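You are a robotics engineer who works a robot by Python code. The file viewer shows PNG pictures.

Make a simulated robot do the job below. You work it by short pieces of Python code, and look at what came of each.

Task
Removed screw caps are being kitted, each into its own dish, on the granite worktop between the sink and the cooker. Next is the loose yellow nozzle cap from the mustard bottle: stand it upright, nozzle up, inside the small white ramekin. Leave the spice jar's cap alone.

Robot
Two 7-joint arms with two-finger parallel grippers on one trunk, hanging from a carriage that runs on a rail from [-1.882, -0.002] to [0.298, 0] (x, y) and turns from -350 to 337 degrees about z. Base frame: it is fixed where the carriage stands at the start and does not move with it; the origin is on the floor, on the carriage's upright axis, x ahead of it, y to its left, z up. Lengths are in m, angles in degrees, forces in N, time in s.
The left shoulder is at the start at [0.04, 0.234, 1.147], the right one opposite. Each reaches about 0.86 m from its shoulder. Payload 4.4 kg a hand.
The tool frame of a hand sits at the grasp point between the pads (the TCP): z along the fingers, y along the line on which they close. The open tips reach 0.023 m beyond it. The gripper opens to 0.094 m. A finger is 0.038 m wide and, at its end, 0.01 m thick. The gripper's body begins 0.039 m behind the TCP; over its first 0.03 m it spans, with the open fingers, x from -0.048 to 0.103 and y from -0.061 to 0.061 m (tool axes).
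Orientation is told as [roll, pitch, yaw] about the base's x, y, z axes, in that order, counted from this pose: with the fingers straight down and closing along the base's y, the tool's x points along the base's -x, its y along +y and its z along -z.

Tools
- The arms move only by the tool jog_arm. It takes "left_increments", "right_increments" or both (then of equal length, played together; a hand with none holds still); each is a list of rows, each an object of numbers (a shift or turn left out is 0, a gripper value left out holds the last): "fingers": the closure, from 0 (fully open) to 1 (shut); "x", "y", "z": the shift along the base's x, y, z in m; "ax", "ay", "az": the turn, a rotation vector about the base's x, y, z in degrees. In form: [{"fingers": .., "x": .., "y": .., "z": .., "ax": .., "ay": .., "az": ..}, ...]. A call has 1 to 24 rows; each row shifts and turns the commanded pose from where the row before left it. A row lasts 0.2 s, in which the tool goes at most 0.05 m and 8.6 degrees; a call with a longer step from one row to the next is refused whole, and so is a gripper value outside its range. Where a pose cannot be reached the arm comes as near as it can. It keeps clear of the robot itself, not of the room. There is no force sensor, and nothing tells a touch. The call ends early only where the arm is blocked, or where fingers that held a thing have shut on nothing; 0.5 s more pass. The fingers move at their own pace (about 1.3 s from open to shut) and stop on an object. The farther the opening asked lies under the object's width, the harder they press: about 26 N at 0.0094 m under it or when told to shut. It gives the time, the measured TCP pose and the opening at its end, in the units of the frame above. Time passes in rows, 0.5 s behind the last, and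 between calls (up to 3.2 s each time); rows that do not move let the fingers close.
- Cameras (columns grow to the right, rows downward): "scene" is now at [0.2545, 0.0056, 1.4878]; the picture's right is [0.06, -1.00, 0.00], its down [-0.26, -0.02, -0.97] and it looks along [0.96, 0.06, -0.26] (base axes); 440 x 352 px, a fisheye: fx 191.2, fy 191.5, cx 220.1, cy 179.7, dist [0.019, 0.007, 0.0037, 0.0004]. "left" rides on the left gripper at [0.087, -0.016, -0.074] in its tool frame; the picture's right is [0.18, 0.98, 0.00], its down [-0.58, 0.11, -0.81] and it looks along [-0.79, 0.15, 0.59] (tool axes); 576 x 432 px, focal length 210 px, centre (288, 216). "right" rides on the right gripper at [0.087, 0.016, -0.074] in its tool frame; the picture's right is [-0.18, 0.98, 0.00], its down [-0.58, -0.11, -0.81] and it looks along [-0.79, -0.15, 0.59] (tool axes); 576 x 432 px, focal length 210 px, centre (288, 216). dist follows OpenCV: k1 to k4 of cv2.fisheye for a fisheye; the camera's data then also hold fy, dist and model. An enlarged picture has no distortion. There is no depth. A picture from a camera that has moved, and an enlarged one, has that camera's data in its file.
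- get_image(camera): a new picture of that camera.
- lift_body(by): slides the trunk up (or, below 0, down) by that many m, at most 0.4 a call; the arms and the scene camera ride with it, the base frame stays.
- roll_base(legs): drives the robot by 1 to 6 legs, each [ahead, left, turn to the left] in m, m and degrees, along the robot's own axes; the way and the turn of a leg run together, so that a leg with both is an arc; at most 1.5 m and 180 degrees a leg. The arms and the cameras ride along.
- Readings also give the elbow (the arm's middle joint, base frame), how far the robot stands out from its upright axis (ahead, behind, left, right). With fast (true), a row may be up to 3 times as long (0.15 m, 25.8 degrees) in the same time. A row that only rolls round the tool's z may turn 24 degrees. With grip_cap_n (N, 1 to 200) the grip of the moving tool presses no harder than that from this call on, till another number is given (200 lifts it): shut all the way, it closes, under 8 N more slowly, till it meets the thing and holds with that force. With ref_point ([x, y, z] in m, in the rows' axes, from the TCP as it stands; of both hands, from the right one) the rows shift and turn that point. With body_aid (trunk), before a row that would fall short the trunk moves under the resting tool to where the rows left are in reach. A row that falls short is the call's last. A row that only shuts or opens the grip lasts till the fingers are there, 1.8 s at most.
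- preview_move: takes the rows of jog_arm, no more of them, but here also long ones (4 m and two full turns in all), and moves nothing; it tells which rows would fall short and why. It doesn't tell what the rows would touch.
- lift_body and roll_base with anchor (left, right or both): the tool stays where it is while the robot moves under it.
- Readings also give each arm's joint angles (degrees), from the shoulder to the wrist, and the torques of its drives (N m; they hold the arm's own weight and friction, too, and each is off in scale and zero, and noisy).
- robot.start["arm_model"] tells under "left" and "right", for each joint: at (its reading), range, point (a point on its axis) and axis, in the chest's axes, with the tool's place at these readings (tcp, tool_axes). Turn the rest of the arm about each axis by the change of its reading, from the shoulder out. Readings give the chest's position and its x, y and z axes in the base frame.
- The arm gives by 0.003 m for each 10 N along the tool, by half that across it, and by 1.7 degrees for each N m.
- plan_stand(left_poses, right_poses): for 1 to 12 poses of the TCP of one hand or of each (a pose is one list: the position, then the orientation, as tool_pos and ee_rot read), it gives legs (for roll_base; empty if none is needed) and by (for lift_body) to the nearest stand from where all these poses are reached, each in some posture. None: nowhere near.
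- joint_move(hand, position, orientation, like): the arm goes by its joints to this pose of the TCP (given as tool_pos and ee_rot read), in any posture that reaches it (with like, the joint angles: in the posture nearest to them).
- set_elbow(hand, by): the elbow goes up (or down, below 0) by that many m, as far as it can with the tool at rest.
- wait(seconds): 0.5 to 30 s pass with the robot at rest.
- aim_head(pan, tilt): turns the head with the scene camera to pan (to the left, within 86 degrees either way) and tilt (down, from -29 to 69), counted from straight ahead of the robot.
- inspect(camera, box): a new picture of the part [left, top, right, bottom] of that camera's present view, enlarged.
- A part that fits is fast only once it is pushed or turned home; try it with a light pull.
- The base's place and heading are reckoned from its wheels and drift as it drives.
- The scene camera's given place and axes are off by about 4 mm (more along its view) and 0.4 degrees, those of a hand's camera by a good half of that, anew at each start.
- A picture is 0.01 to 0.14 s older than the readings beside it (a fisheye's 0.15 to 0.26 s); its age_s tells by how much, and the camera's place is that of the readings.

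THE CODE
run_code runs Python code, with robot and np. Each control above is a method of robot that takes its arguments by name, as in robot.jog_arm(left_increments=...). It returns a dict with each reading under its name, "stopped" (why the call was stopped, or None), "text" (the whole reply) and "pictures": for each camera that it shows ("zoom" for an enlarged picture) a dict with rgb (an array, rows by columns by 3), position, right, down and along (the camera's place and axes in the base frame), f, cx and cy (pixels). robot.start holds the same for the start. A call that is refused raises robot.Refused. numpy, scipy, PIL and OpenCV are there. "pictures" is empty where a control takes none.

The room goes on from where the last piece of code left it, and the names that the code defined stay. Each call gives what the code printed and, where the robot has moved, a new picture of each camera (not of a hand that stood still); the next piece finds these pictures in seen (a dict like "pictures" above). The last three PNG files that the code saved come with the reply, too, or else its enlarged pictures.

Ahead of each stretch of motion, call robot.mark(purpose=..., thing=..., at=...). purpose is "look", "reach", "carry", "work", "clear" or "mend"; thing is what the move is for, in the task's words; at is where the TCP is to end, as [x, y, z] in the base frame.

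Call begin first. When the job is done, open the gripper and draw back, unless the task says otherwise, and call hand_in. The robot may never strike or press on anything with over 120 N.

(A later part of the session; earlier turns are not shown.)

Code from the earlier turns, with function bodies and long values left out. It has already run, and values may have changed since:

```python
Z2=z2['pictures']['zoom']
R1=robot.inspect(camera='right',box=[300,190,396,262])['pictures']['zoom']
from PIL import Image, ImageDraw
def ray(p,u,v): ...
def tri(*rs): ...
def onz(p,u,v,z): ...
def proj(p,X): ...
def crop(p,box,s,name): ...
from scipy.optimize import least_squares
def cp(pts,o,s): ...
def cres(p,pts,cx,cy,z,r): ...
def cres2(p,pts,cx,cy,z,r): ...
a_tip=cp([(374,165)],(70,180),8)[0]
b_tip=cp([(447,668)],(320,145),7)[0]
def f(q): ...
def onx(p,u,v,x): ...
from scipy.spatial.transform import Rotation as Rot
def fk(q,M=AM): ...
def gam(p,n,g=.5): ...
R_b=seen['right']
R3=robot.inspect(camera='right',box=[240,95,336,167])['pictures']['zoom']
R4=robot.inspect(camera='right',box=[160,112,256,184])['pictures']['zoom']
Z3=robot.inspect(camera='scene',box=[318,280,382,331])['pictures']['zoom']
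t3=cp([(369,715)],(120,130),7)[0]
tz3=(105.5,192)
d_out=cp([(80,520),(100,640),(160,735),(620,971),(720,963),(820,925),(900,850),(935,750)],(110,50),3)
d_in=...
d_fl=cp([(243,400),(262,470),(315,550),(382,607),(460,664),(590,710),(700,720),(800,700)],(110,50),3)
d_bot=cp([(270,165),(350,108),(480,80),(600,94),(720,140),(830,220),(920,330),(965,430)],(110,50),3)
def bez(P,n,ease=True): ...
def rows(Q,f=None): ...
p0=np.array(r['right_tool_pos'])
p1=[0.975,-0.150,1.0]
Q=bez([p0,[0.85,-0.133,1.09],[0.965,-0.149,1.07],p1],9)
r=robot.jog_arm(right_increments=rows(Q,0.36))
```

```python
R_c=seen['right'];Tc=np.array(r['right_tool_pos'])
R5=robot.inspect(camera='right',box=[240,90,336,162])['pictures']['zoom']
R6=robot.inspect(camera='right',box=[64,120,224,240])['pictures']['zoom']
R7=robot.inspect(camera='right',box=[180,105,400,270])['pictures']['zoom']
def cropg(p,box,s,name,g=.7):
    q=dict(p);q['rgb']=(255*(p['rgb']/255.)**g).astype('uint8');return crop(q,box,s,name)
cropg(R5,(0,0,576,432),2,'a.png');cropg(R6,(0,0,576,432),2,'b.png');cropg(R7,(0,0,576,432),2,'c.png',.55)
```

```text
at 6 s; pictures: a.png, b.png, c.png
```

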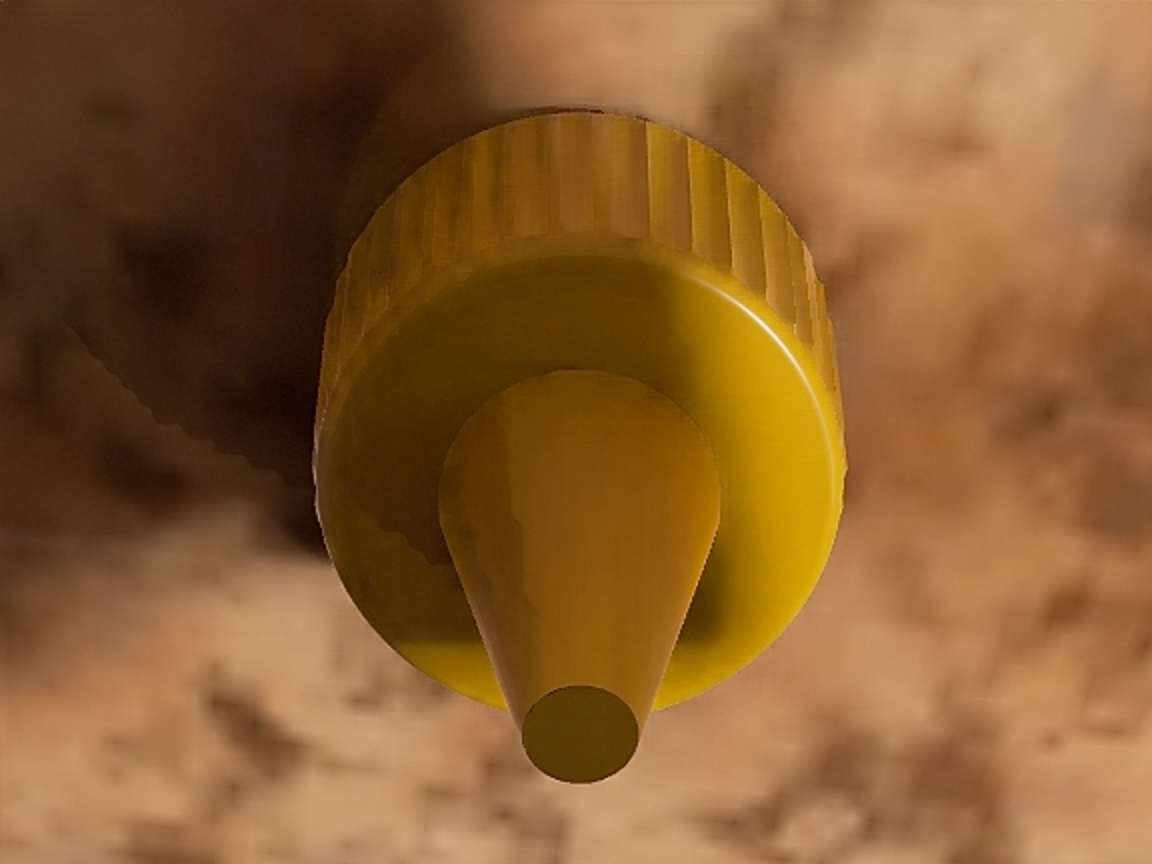

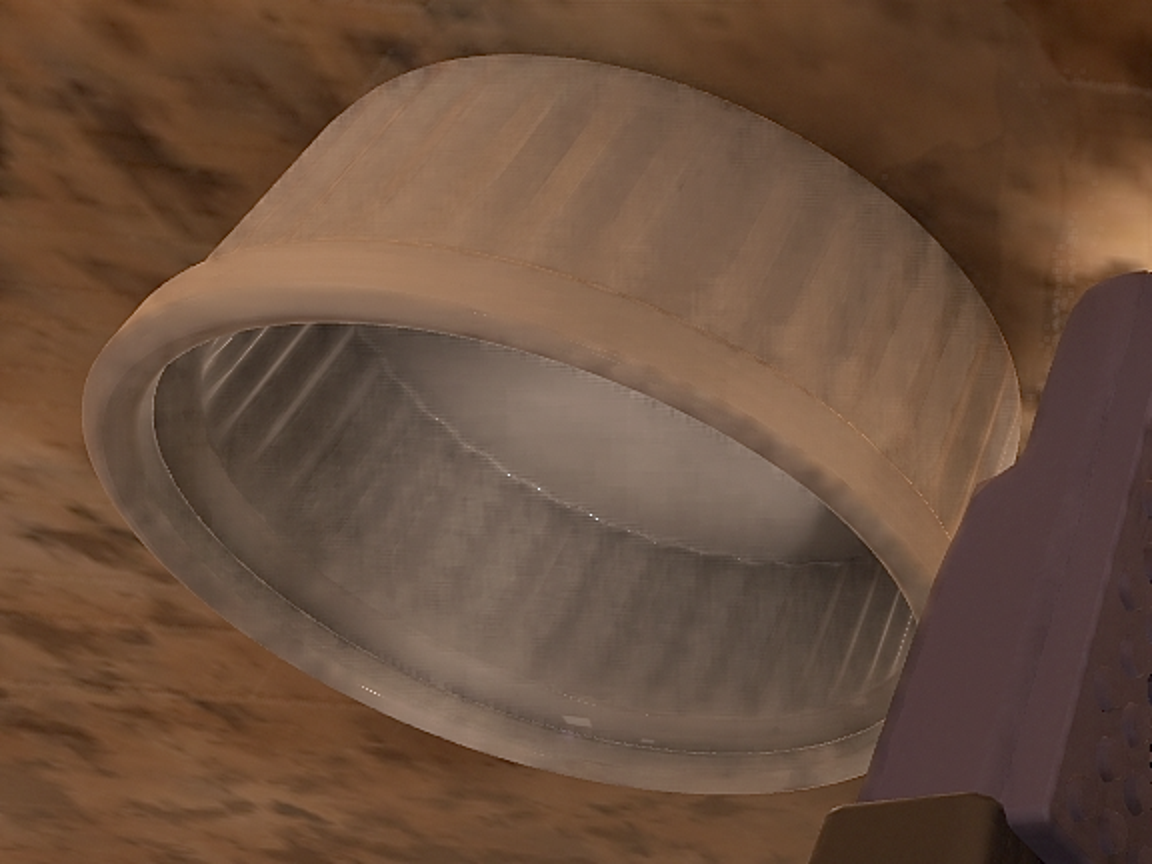

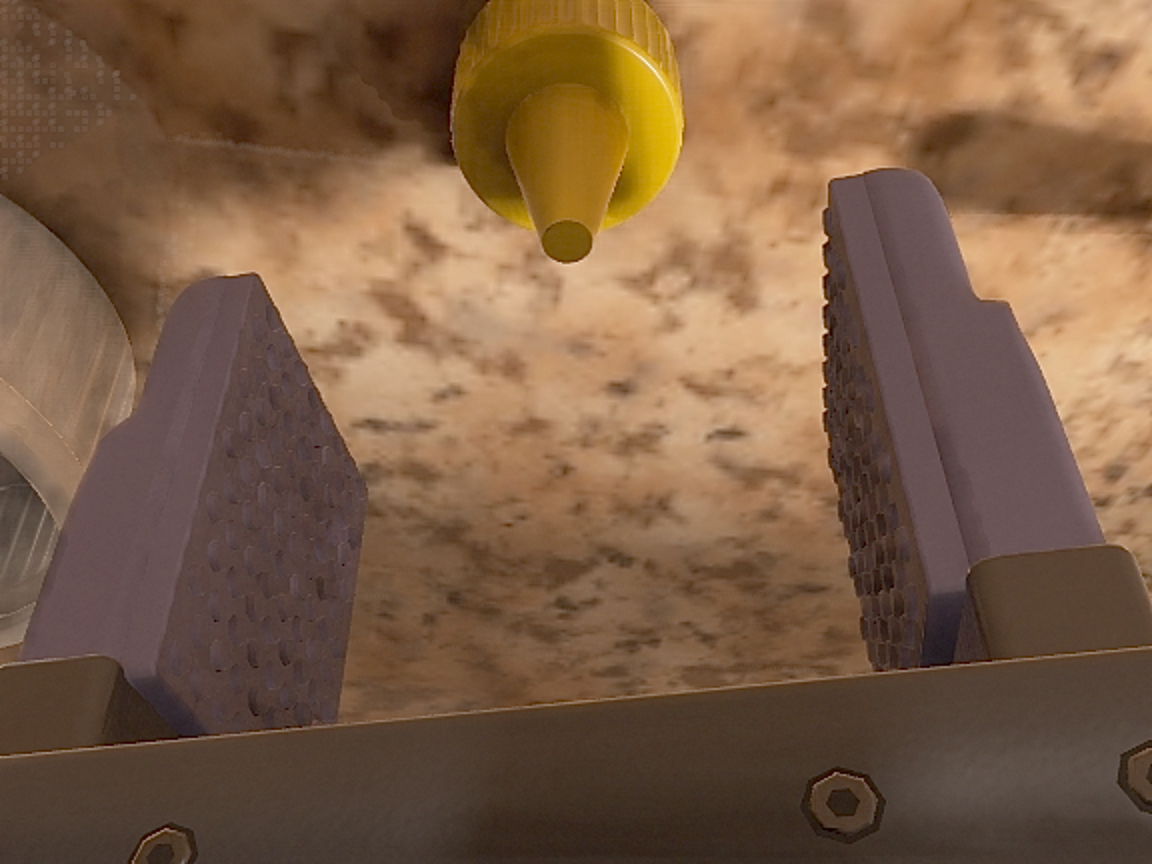

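```python
t5=np.array([580.5,734.5])/2
print(tri(ray(R3,*t3),ray(R5,*t5)));print(tri(ray(R3,*t3),ray(R5,*t5),ray(R1,*b_tip)))
e_bot=cp([(350,255),(385,198),(440,152),(510,121),(590,111),(660,124),(730,160),(790,222),(820,280)],(0,0),2)
e_top=cp([(316,500),(335,570),(385,645),(450,692),(500,709),(660,709),(720,683),(780,635),(825,565),(845,490)],(0,0),2)
e_cone=cp([(439,500),(452,443),(490,398),(540,374),(590,369),(650,386),(700,428),(720,490)],(0,0),2)
g_cone=cp([(197,400),(212,325),(260,262),(320,230),(390,222),(470,240),(545,290),(590,370),(596,430)],(120,130),7)
g_top=cp([(25,420),(55,515),(120,610),(200,680),(270,712),(480,738),(570,717),(660,660),(735,570),(770,480)],(120,130),7)
h_out=cp([(82,415),(100,480),(160,565),(260,645),(380,710),(520,765),(650,790),(760,793),(860,775)],(0,0),2)
h_in=cp([(165,370),(215,338),(320,322),(430,332),(550,360),(680,410),(790,478),(870,550),(910,605)],(0,0),2)
h_gr=cp([(154,420),(175,485),(240,565),(340,638),(460,697),(600,738),(720,752),(820,744),(880,722)],(0,0),2)
d_gr=cp([(131,540),(148,620),(185,690),(235,750),(560,919),(660,920),(750,903),(830,860),(878,798)],(110,50),3)
h_fl=cp([(362,335),(390,378),(435,420),(509,475),(595,517),(660,542),(750,560),(850,563)],(0,0),2)
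h_bot=cp([(360,98),(430,65),(520,54),(620,66),(730,102),(850,168),(950,255),(1005,340),(1020,410)],(0,0),2)
def f(q):
    x,y,z0,z1,z2,r,rc,X,Y,Zr,ro,ri,rb,zf,rf,zg,rg=q
    return np.r_[cres2(R5,e_bot,x,y,z0,r),cres2(R5,e_top,x,y,z1-.001,r-.0002),cres2(R5,e_cone,x,y,z1,rc),cres2(R3,g_cone,x,y,z1,rc),cres2(R3,g_top,x,y,z1-.001,r-.0002),
      (onz(R5,*t5,z2)[:2]-[x,y])*2000,(onz(R3,*t3,z2)[:2]-[x,y])*2000,
      cres2(R4,d_out,X,Y,Zr-.002,ro),cres2(R4,d_in,X,Y,Zr-.001,ri),cres2(R4,d_bot,X,Y,z0+.002,rb),cres2(R4,d_fl,X,Y,zf,rf),cres2(R4,d_gr,X,Y,zg,rg),
      cres2(R6,h_out,X,Y,Zr-.001,ro),cres2(R6,h_in,X,Y,Zr,ri),cres2(R6,h_bot,X,Y,z0+.002,rb),cres2(R6,h_fl,X,Y,zf,rf),cres2(R6,h_gr,X,Y,zg,rg)]
s=least_squares(f,[.976,-.15,.912,.928,.952,.0168,.009,1.038,-.268,.958,.045,.04,.042,.918,.038,.955,.04],x_scale=.001)
print(dict(zip('x,y,z0,z1,z2,r,rc,X,Y,Zr,ro,ri,rb,zf,rf,zg,rg'.split(','),s.x.round(4).tolist())),np.abs(s.fun).max(),s.fun.std())
RT=Rot.from_euler('z',18,degrees=True).as_matrix()@np.diag([-1,1,-1])
for uv in [(258,274),(829,180),(368,487),(190,283),(925,173)]:
    print(uv,RT.T@(onz(R7,uv[0]/2,uv[1]/2,Tc[2]-.023)-Tc))
```

```text
(array([ 0.9692, -0.1501,  0.9612]), [np.float64(0.0007290649120455156), np.float64(0.0007290649120456773)])
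(array([ 0.9755, -0.1499,  0.9522]), [np.float64(0.000967983668460793), np.float64(0.0010068108666861728), np.float64(0.00041146699845546786)])
{'x': 0.9748, 'y': -0.1498, 'z0': 0.9162, 'z1': 0.9307, 'z2': 0.9532, 'r': 0.0165, 'rc': 0.0092, 'X': 1.0363, 'Y': -0.2667, 'Zr': 0.9617, 'ro': 0.0442, 'ri': 0.0407, 'rb': 0.0425, 'zf': 0.9243, 'rf': 0.0369, 'zg': 0.957, 'rg': 0.0396} 2.4033916827701507 0.8489606141142144
(258, 274) [ 0.0189 -0.031   0.023 ]
(829, 180) [0.0192 0.0298 0.023 ]
(368, 487) [-0.0169 -0.0308  0.023 ]
(190, 283) [ 0.0191 -0.0388  0.023 ]
(925, 173) [0.0182 0.0392 0.023 ]
at 6 s; pictures: none, as the robot has not moved
```

```python
import cv2
def rect(p,z,x0=.80,x1=1.15,y0=-.42,y1=.12,res=.001):
    xs=np.arange(x0,x1,res);ys=np.arange(y0,y1,res)
    X,Y=np.meshgrid(xs,ys,indexing='ij');G=np.stack([X,Y,z+0*X],-1);uv=proj(p,G).astype('float32')-.5
    return cv2.remap(p['rgb'],uv[...,0],uv[...,1],cv2.INTER_CUBIC),G
def match(pa,pb,z=.914,h=14,sr=8,thr=.8,**k):
    A,G=rect(pa,z,**k);B,_=rect(pb,z,**k)
    def hp(I):
        g=np.log(I.astype('float32').mean(-1)+5);return cv2.GaussianBlur(g,(0,0),1.2)-cv2.GaussianBlur(g,(0,0),6)
    a,b=hp(A),hp(B);M=[]
    for i in range(h+sr,a.shape[0]-h-sr,12):
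        for j in range(h+sr,a.shape[1]-h-sr,12):
            t=a[i-h:i+h+1,j-h:j+h+1]
            if t.std()<.02 or B[i-h-sr:i+h+sr,j-h-sr:j+h+sr].sum(-1).min()==0:continue
            c=cv2.matchTemplate(b[i-h-sr:i+h+sr+1,j-h-sr:j+h+sr+1],t,cv2.TM_CCOEFF_NORMED)
            u,v=np.unravel_index(c.argmax(),c.shape)
            if c.max()<thr or min(u,v)==0 or max(u,v)==2*sr:continue
            du=u-sr+.5*(c[u-1,v]-c[u+1,v])/(c[u-1,v]-2*c[u,v]+c[u+1,v]);dv=v-sr+.5*(c[u,v-1]-c[u,v+1])/(c[u,v-1]-2*c[u,v]+c[u,v+1])
            M.append(np.r_[proj(pa,G[i,j]),proj(pb,G[i,j]+[du*.001,dv*.001,0])])
    return np.array(M),A,B
M,A,B=match(R_b,R_c);print(len(M))
Image.fromarray(np.vstack([A,B])).save('a.png')
def adj(p,w,dt=np.zeros(3)):
    C=np.stack([p['right'],p['down'],p['along']],1)@Rot.from_rotvec(w).as_matrix()
    q=dict(p);q['right'],q['down'],q['along']=C.T;q['position']=p['position']+dt;return q
def fm(q):
    a,b=adj(R_b,q[1:4],q[4:7]),adj(R_c,q[1:4])
    return np.r_[np.concatenate([(onz(a,*m[:2],q[0])-onz(b,*m[2:],q[0]))[:2] for m in M])/.0003,q[1:4]/.004,q[4:7]/.001]
sm=least_squares(fm,[.914,0,0,0,0,0,0],x_scale=.001,loss='soft_l1');print(sm.x,np.median(np.abs(sm.fun)))
w=sm.x[1:4]
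R3o,R4o,R5o,R6o=R3,R4,R5,R6
R3,R4,R5,R6=adj(R3o,w,sm.x[4:7]),adj(R4o,w,sm.x[4:7]),adj(R5o,w),adj(R6o,w)
s=least_squares(lambda q:np.r_[f(q),(q[2]-sm.x[0])*5000],s.x,x_scale=.001)
print(dict(zip('x,y,z0,z1,z2,r,rc,X,Y,Zr,ro,ri,rb,zf,rf,zg,rg'.split(','),s.x.round(4).tolist())),np.abs(s.fun).max(),s.fun.std())
for uv in [(258,274),(829,180)]:
    print(uv,RT.T@(onz(adj(R7,w),uv[0]/2,uv[1]/2,Tc[2]-.023)-Tc))
```

```text
199
[ 0.9139  0.0042  0.0005  0.002   0.0043 -0.0002 -0.0007] 0.4238403432487575
{'x': 0.9758, 'y': -0.1496, 'z0': 0.9139, 'z1': 0.929, 'z2': 0.9524, 'r': 0.017, 'rc': 0.0089, 'X': 1.0375, 'Y': -0.2668, 'Zr': 0.9597, 'ro': 0.0447, 'ri': 0.0402, 'rb': 0.0423, 'zf': 0.9217, 'rf': 0.0377, 'zg': 0.9549, 'rg': 0.0401} 1.3110160306189569 0.3134315662165376
(258, 274) [ 0.0195 -0.0306  0.023 ]
(829, 180) [0.0197 0.03   0.023 ]
at 6 s; pictures: a.png
```

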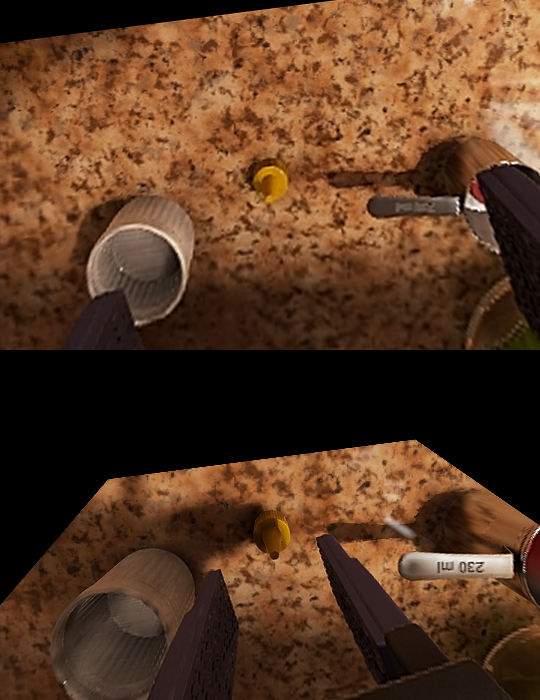

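```python
pg=np.array([0.976,-0.1493,0.941])
robot.mark(purpose='reach',thing='yellow nozzle cap',at=pg.tolist())
r=robot.jog_arm(right_increments=rows(bez([r['right_tool_pos'],pg],4),0.47)+[dict(fingers=1.0)],grip_cap_n=12)
print(r['text'])
R8=robot.inspect(camera='right',box=[200,120,380,255])['pictures']['zoom'];cropg(R8,(0,0,576,432),2,'a.png',.6)
Z4=robot.inspect(camera='scene',box=[312,280,382,336])['pictures']['zoom'];cropg(Z4,(0,0,440,440),2,'b.png')
```

```text
time_s: 8.5
left_tool_pos: [0.6957, 0.2682, 1.2112]
left_ee_rot: [0.0, -0.1, 17.9]
left_finger_gap: 0.0941
left_joint angles: [101.8, 31.4, -67.8, 101.3, 106.9, -115.2, 75.7]
left_joint torques: [24.27, -1.36, 6.7, -2.11, -0.05, 0.16, -0.06]
left_elbow: [0.5134, 0.497, 1.226]
right_tool_pos: [0.9753, -0.1505, 0.9425]
right_ee_rot: [0.0, 0.2, 17.9]
right_finger_gap: 0.033
right_joint angles: [89.5, 48.4, -96.5, 79.5, 91.0, -83.4, 31.1]
right_joint torques: [22.45, -0.89, 8.83, 1.72, 0.0, -0.09, 0.17]
right_elbow: [0.741, -0.3732, 1.1426]
right joints allow a turn about the tool's z of: [140.0, -200.0]
trunk travel left (down, up): [-0.364, 0.406]
robot x, y, heading: [0.2914, -0.0013, 18.1]
stands out: [0.658, 0.094, 0.481, 0.566]
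chest position: [0.291, -0.0007, 1.1466]
chest axes: [[0.9512, 0.3085, 0.0], [-0.3085, 0.9512, 0.0], [0.0, 0.0, 1.0]]
head pan, tilt: [3.4, 15.0]
at 9 s; pictures: scene, right, a.png, b.png
```

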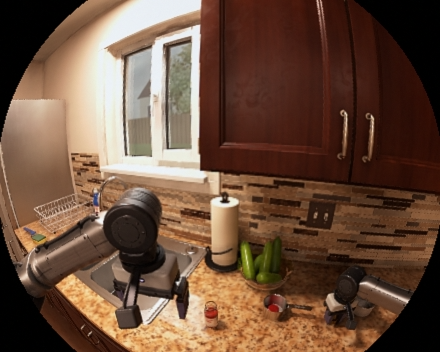

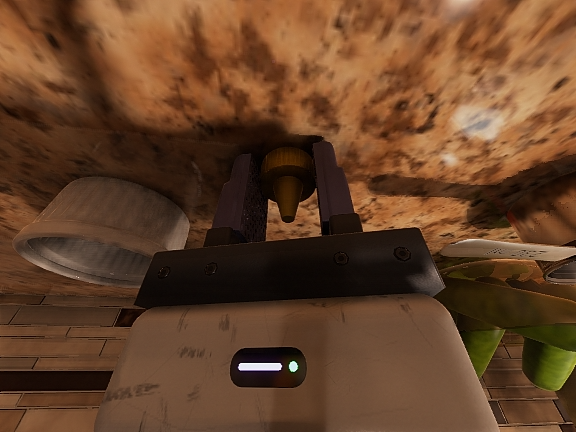

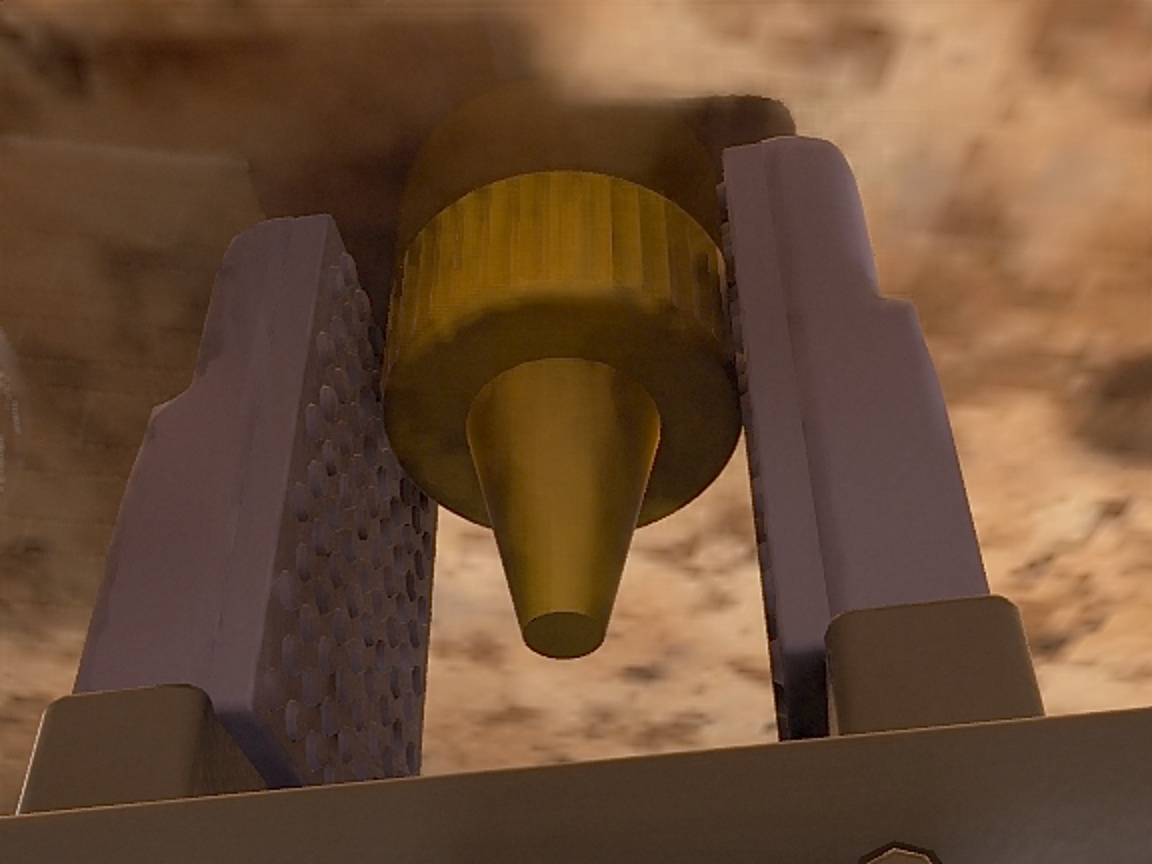

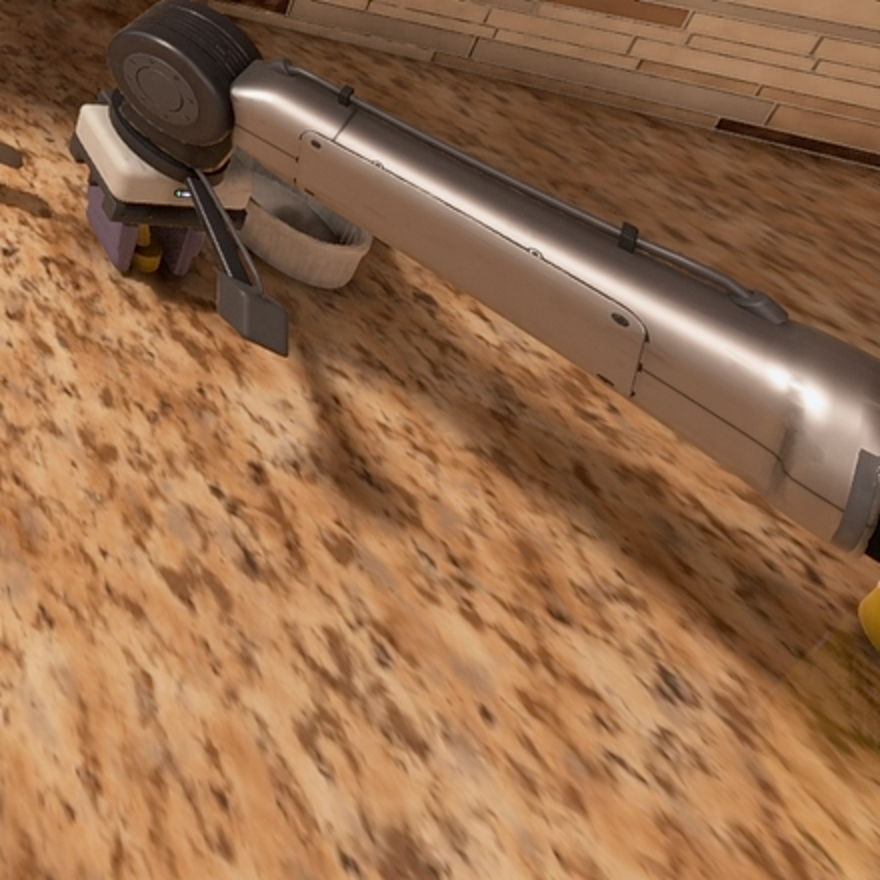

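```python
Tg=np.array(r['right_tool_pos']);R_d=seen['right']
R8a=adj(R8,w);t8=np.array([564.5,635])/2
print('tip',tri(ray(R8a,*t8),ray(R5,*t5)))
pa=np.array([1.0375,-0.2668,1.0])
robot.mark(purpose='carry',thing='yellow nozzle cap',at=pa.tolist())
r=robot.jog_arm(right_increments=rows(bez([pg,[.976,-.149,1.028],[1.022,-.238,1.028],pa],8)))
print(r['text'])
R9=robot.inspect(camera='right',box=[200,70,380,205])['pictures']['zoom'];cropg(R9,(0,0,576,432),2,'a.png',.7)
R10=robot.inspect(camera='right',box=[200,120,380,255])['pictures']['zoom'];cropg(R10,(0,0,576,432),2,'b.png',.6)
Z5=robot.inspect(camera='scene',box=[335,275,395,323])['pictures']['zoom'];cropg(Z5,(0,0,440,440),2,'c.png')
```

```text
tip (array([ 0.9779, -0.1495,  0.9494]), [np.float64(0.00024168247332428673), np.float64(0.00024168247332429594)])
time_s: 10.5
left_tool_pos: [0.6956, 0.2681, 1.2111]
left_ee_rot: [0.0, -0.1, 17.9]
left_finger_gap: 0.0941
left_joint angles: [101.7, 31.4, -67.8, 101.3, 106.9, -115.1, 75.7]
left_joint torques: [23.84, -0.35, 6.18, -1.62, -0.13, 0.07, -0.13]
left_elbow: [0.5134, 0.497, 1.226]
right_tool_pos: [1.0365, -0.2671, 1.0004]
right_ee_rot: [0.1, 0.2, 18.0]
right_finger_gap: 0.0328
right_joint angles: [93.6, 50.6, -94.4, 59.5, 92.9, -90.0, 8.8]
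right_joint torques: [22.58, -1.62, 7.84, 1.94, -0.06, -0.03, 0.23]
right_elbow: [0.7348, -0.3865, 1.1628]
right joints allow a turn about the tool's z of: [160.0, -180.0]
trunk travel left (down, up): [-0.364, 0.406]
robot x, y, heading: [0.2914, -0.0013, 18.1]
stands out: [0.676, 0.094, 0.481, 0.573]
chest position: [0.291, -0.0007, 1.147]
chest axes: [[0.9512, 0.3085, 0.0], [-0.3085, 0.9512, 0.0], [0.0, 0.0, 1.0]]
head pan, tilt: [3.4, 15.0]
at 11 s; pictures: scene, right, a.png, b.png, c.png
```

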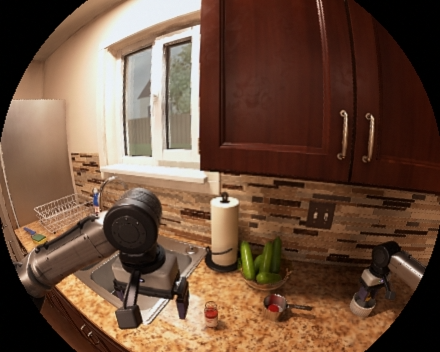

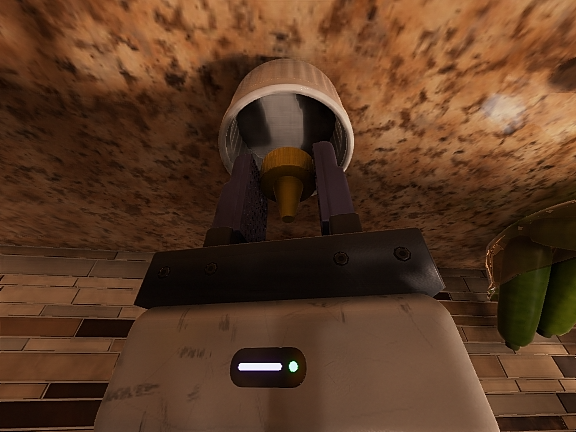

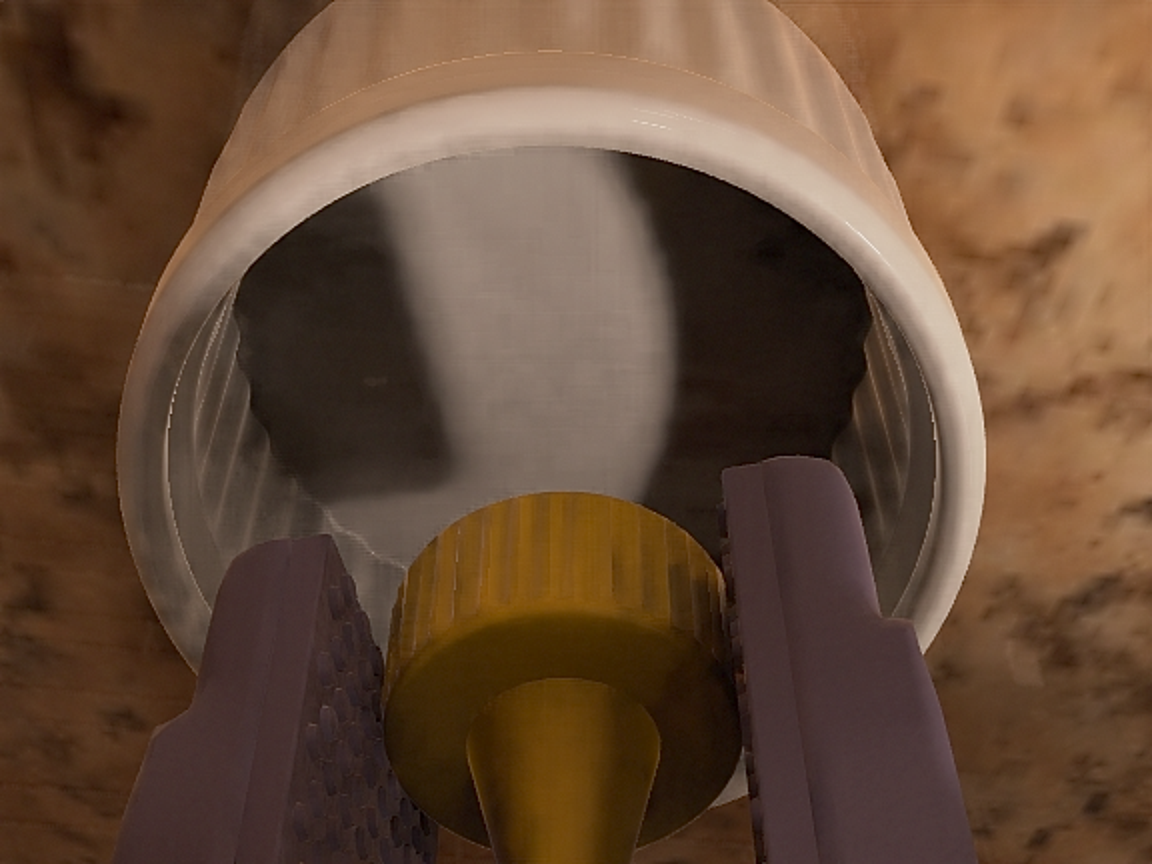

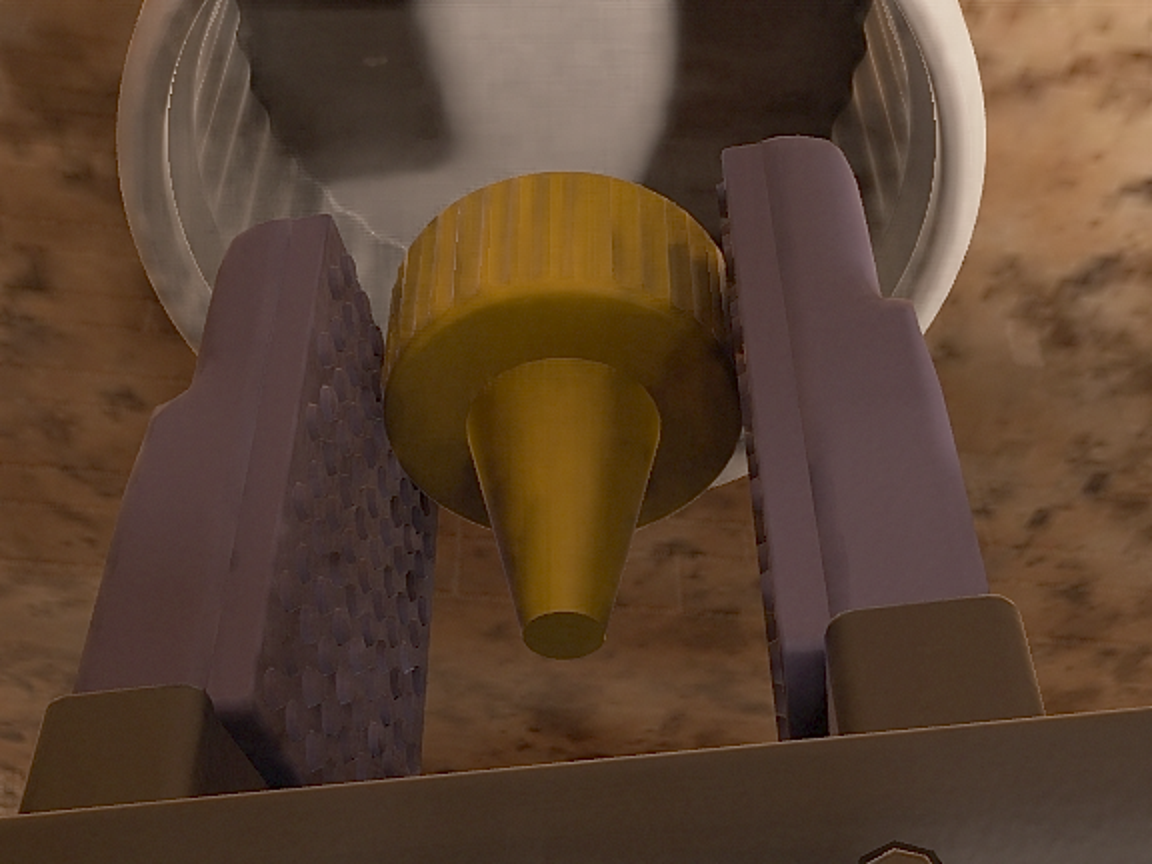

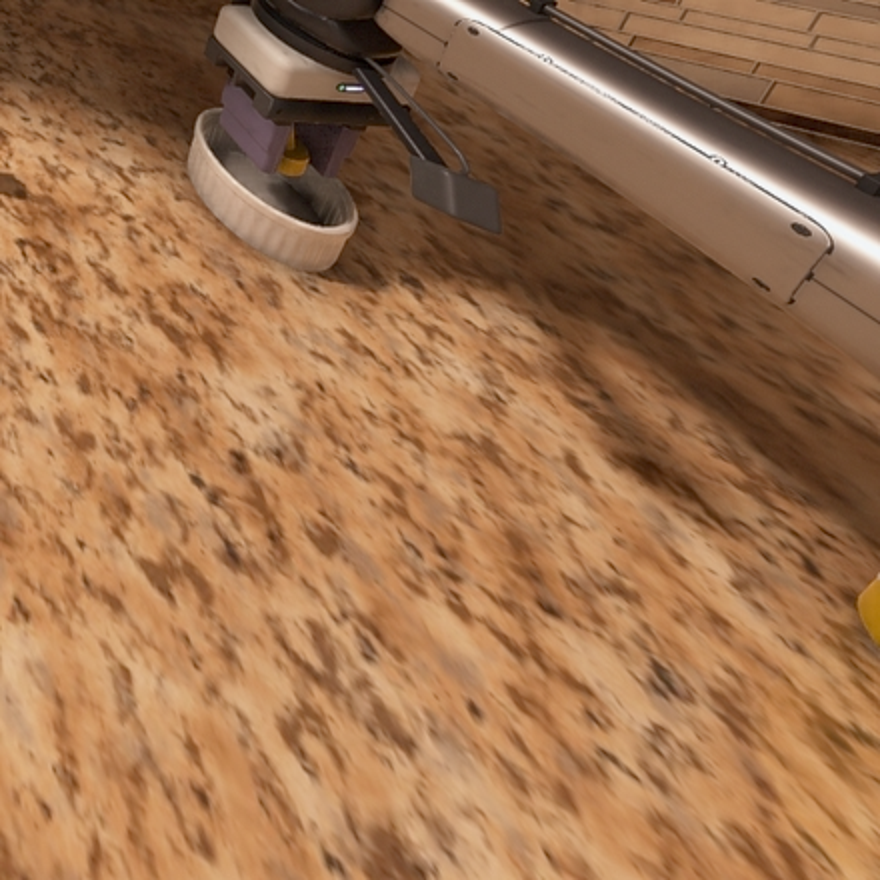

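```python
R_e=seen['right'];Te=np.array(r['right_tool_pos'])
R9a=adj(R9,w)
k_out=cp([(130,360),(117,460),(128,545),(155,615),(195,675),(925,650),(965,570),(985,470),(978,385),(955,320),(730,802)],(0,0),2)
k_in=cp([(243,277),(310,215),(400,171),(480,151),(560,146),(650,157),(740,187),(810,228),(860,277)],(0,0),2)
k_gr=cp([(180,380),(168,450),(174,525),(195,585),(915,365),(935,430),(936,500),(918,570),(895,610)],(0,0),2)
k_fl=cp([(236,320),(243,370),(268,440),(300,485),(335,523),(400,566),(868,320),(862,375),(838,440)],(0,0),2)
def g(q):
    X,Y,Zr,ro,ri,zf,rf,zg,rg,dx,dy=q
    return np.r_[cres2(R9a,k_out,X,Y,Zr-.002,ro),cres2(R9a,k_in,X,Y,Zr-.0007,ri),cres2(R9a,k_fl,X,Y,zf,rf),cres2(R9a,k_gr,X,Y,zg,rg),
      cres2(R4,d_out,X+dx,Y+dy,Zr-.002,ro),cres2(R4,d_in,X+dx,Y+dy,Zr-.001,ri),cres2(R4,d_fl,X+dx,Y+dy,zf,rf),cres2(R4,d_gr,X+dx,Y+dy,zg,rg),
      cres2(R6,h_out,X,Y,Zr-.001,ro),cres2(R6,h_in,X,Y,Zr,ri),cres2(R6,h_fl,X,Y,zf,rf),cres2(R6,h_gr,X,Y,zg,rg),dx*1000,dy*1000]
s3=least_squares(g,[1.038,-.267,.96,.045,.04,.921,.038,.955,.04,0,0],x_scale=.001);print(s3.x,s3.fun.std())
for nm,pts,z in(('out',k_out,.9577),('in',k_in,.959),('gr',k_gr,.9549),('fl',k_fl,.9217)):
    print(nm,least_squares(lambda q:cres2(R9a,pts,q[0],q[1],z,q[2]),[1.038,-.267,.04],x_scale=.001).x)
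for pa_,pb_ in((R_c,R_e),(R_c,R_d),(R_d,R_e)):
    a,b=adj(pa_,w),adj(pb_,w);M2,_,_=match(a,b,x0=.88,x1=1.2,y0=-.45,y1=0)
    Xs=np.array([tri(ray(a,*m[:2]),ray(b,*m[2:]))[0] for m in M2]);print(len(M2),np.percentile(Xs[:,2],[25,50,75]))
```

```text
[ 1.0397 -0.2681  0.9583  0.0449  0.0406  0.9198  0.0381  0.9536  0.0402
 -0.0007  0.0006] 0.4386894888731282
out [ 1.0396 -0.2682  0.0444]
in [ 1.0377 -0.2682  0.0391]
gr [ 1.0395 -0.2681  0.0399]
fl [ 1.0384 -0.2682  0.0377]
119 [0.9111 0.9113 0.912 ]
63 [0.9072 0.9079 0.9115]
2 [0.9121 0.9125 0.9128]
at 11 s; pictures: none, as the robot has not moved
```

```python
pp=np.array([1.0400,-0.2673,0.9482])
robot.mark(purpose='carry',thing='yellow nozzle cap',at=pp.tolist())
Q=np.array([pa,[1.04,-.2673,.992],[1.04,-.2673,.977],[1.04,-.2673,.963],[1.04,-.2673,.954],[1.04,-.2673,.950],pp])
r=robot.jog_arm(right_increments=rows(Q))
print(r['text'])
R11=robot.inspect(camera='right',box=[200,120,380,255])['pictures']['zoom'];cropg(R11,(0,0,576,432),2,'a.png',.6)
Z6=robot.inspect(camera='scene',box=[342,285,382,321])['pictures']['zoom'];cropg(Z6,(0,0,440,440),2,'b.png')
```

```text
time_s: 12.0
left_tool_pos: [0.6957, 0.2681, 1.2112]
left_ee_rot: [0.0, -0.1, 17.9]
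left_finger_gap: 0.0941
left_joint angles: [101.7, 31.4, -67.8, 101.3, 106.9, -115.1, 75.7]
left_joint torques: [23.76, -0.4, 6.45, -2.26, -0.14, 0.05, -0.08]
left_elbow: [0.5134, 0.497, 1.226]
right_tool_pos: [1.04, -0.2678, 0.9498]
right_ee_rot: [0.0, 0.2, 17.9]
right_finger_gap: 0.0328
right_joint angles: [89.6, 49.9, -96.4, 58.2, 93.3, -84.4, 8.2]
right_joint torques: [20.95, -1.3, 7.28, 1.01, -0.06, -0.03, 0.14]
right_elbow: [0.7361, -0.3816, 1.1438]
right joints allow a turn about the tool's z of: [160.0, -180.0]
trunk travel left (down, up): [-0.364, 0.406]
robot x, y, heading: [0.2914, -0.0013, 18.1]
stands out: [0.678, 0.094, 0.481, 0.57]
chest position: [0.2911, -0.0007, 1.1471]
chest axes: [[0.9512, 0.3085, 0.0001], [-0.3085, 0.9512, -0.0001], [-0.0001, 0.0, 1.0]]
head pan, tilt: [3.4, 15.0]
at 12 s; pictures: scene, right, a.png, b.png
```

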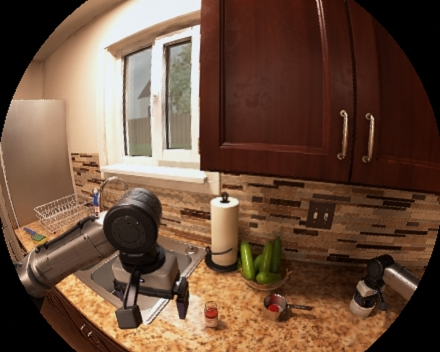

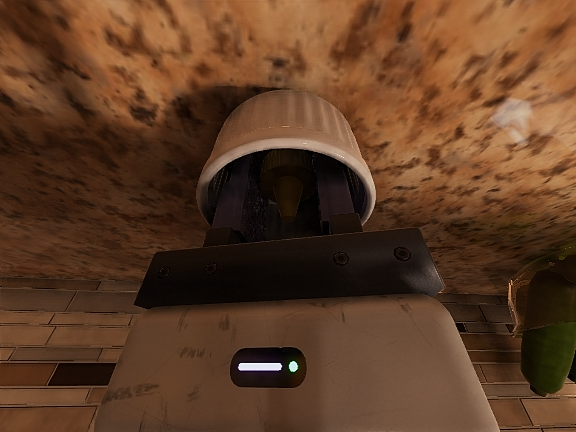

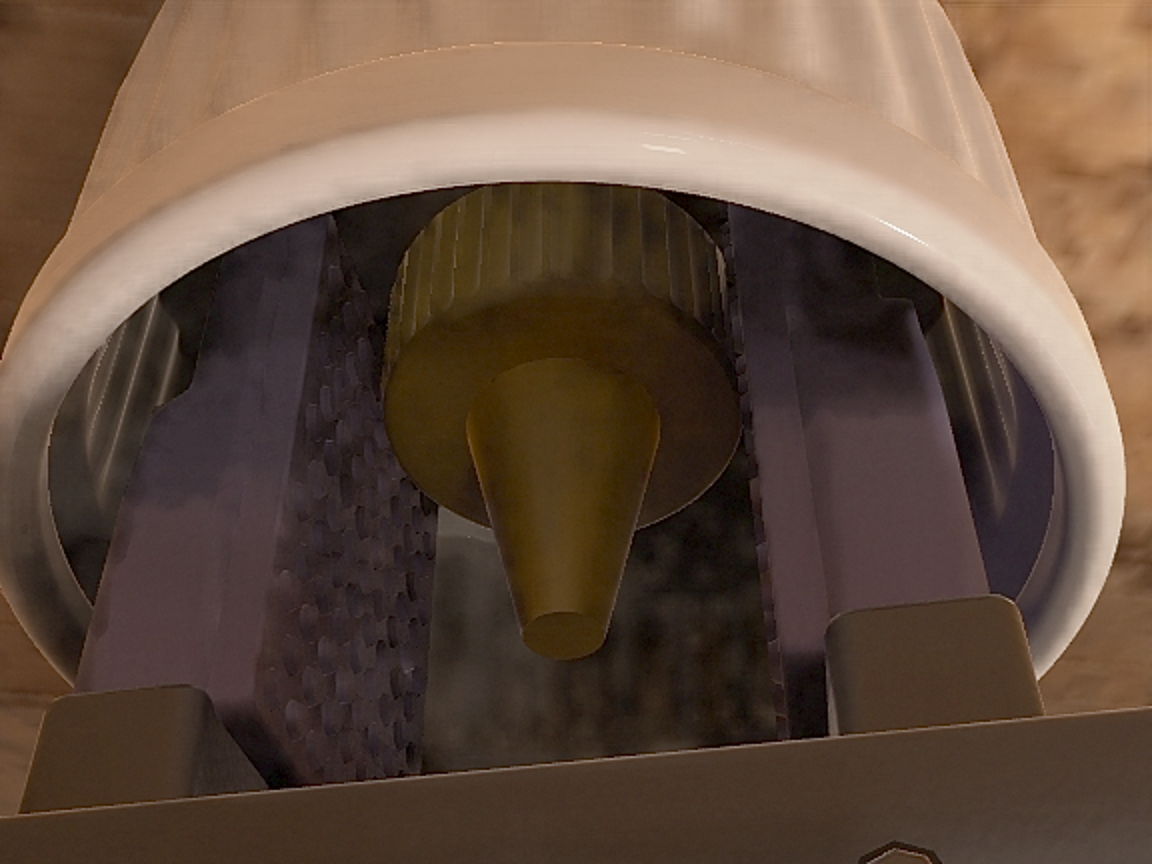

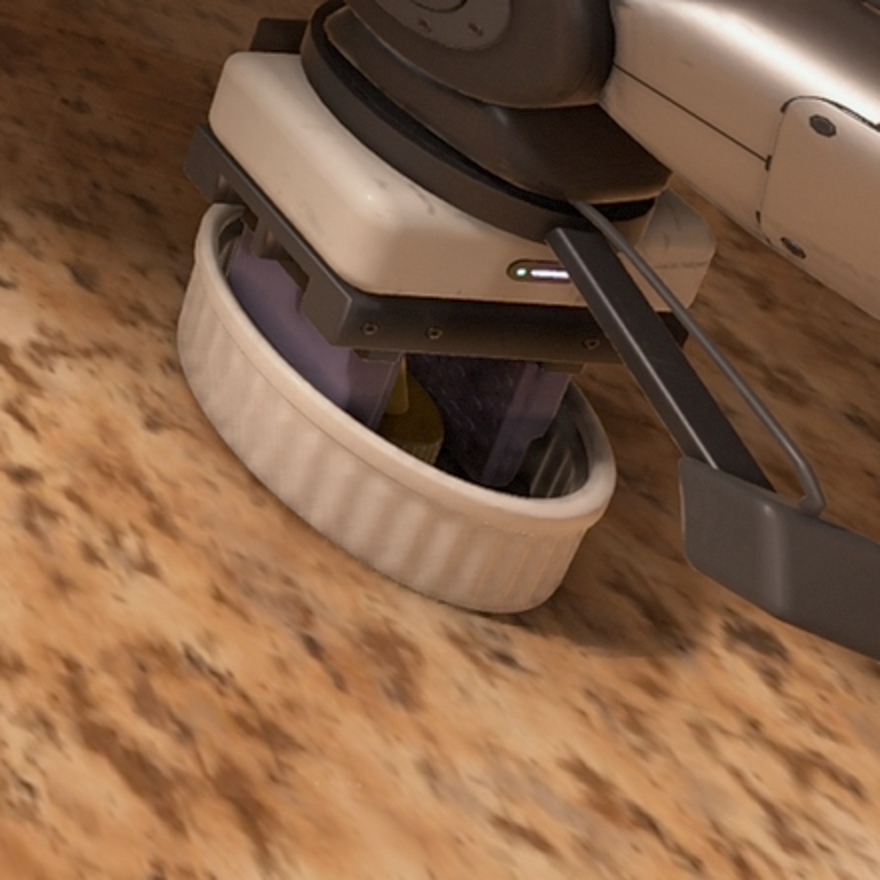

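```python
robot.mark(purpose='clear',thing='yellow nozzle cap',at=pp.tolist())
r=robot.jog_arm(right_increments=[dict(fingers=0.585)])
print(r['right_tool_pos'],r['right_finger_gap'],r['right_joint torques'],r['stopped'])
R12=robot.inspect(camera='right',box=[200,120,380,255])['pictures']['zoom'];cropg(R12,(0,0,576,432),2,'a.png',.6)
```

```text
[1.04, -0.2686, 0.9485] 0.0387 [22.25, -1.02, 7.69, 1.68, 0.02, 0.05, 0.17] None
at 13 s; pictures: scene, right, a.png
```

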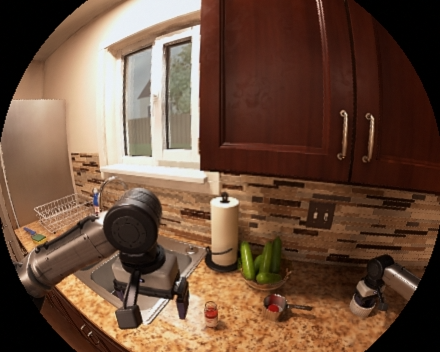

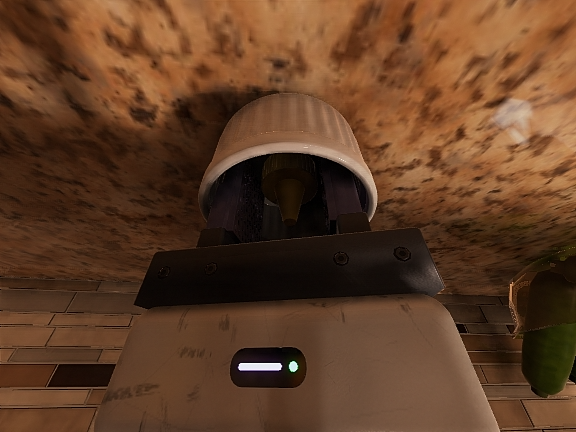

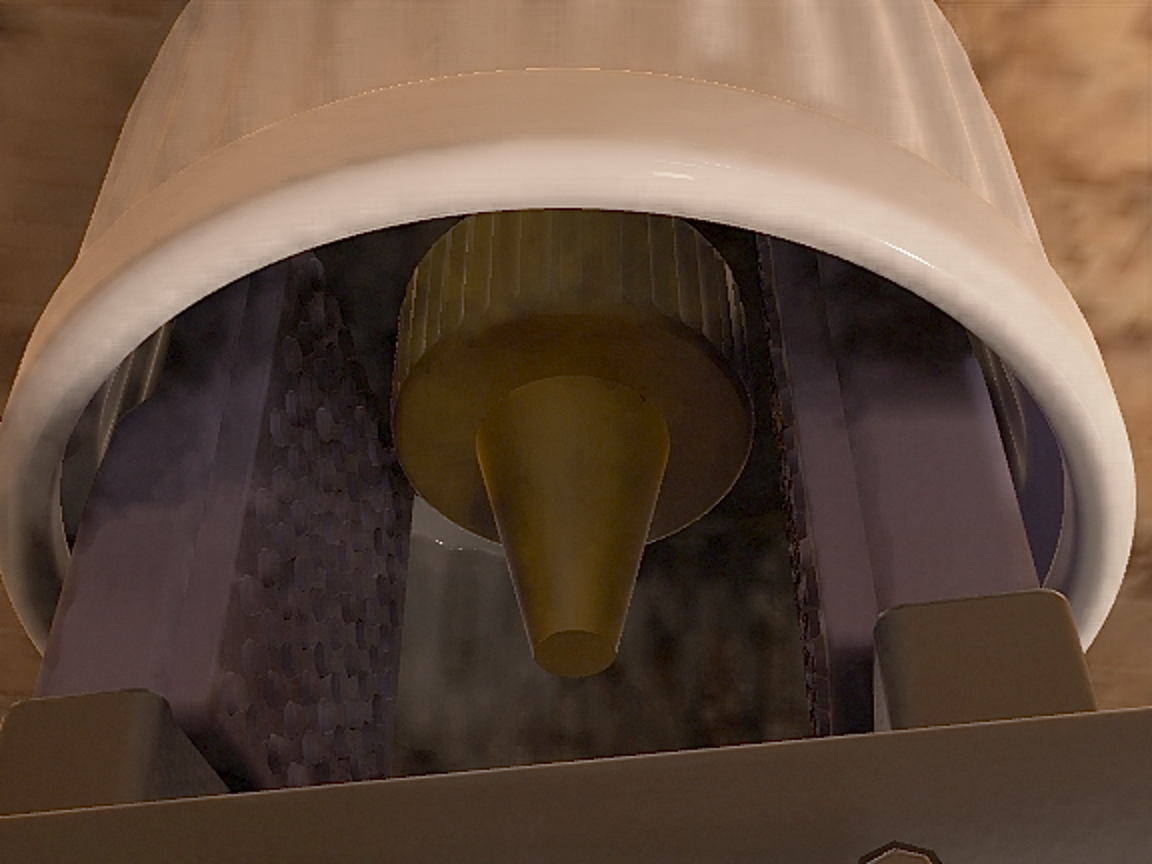

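```python
pe=np.array([0.97,-0.25,1.09])
robot.mark(purpose='clear',thing='yellow nozzle cap',at=pe.tolist())
up=[dict(z=.008),dict(z=.018),dict(z=.026),dict(z=.028,x=-.004,y=.001)]
rest=[dict(z=.027,x=-.016,y=.004,fingers=0.0),dict(z=.02,x=-.024,y=.006),dict(z=.011,x=-.018,y=.004),dict(z=.004,x=-.008,y=.002)]
r=robot.jog_arm(right_increments=up+rest)
print(r['right_tool_pos'],r['right_finger_gap'],r['stopped'])
R13=robot.inspect(camera='right',box=[170,70,330,190])['pictures']['zoom'];cropg(R13,(0,0,576,432),2,'a.png',.7)
Z7=robot.inspect(camera='scene',box=[342,285,382,321])['pictures']['zoom'];cropg(Z7,(0,0,440,440),2,'b.png')
Z8=robot.inspect(camera='scene',box=[195,235,325,340])['pictures']['zoom'];cropg(Z8,(0,0,440,440),2,'c.png',.9)
```

```text
[0.9696, -0.2497, 1.0907] 0.0937 None
at 15 s; pictures: scene, right, a.png, b.png, c.png
```

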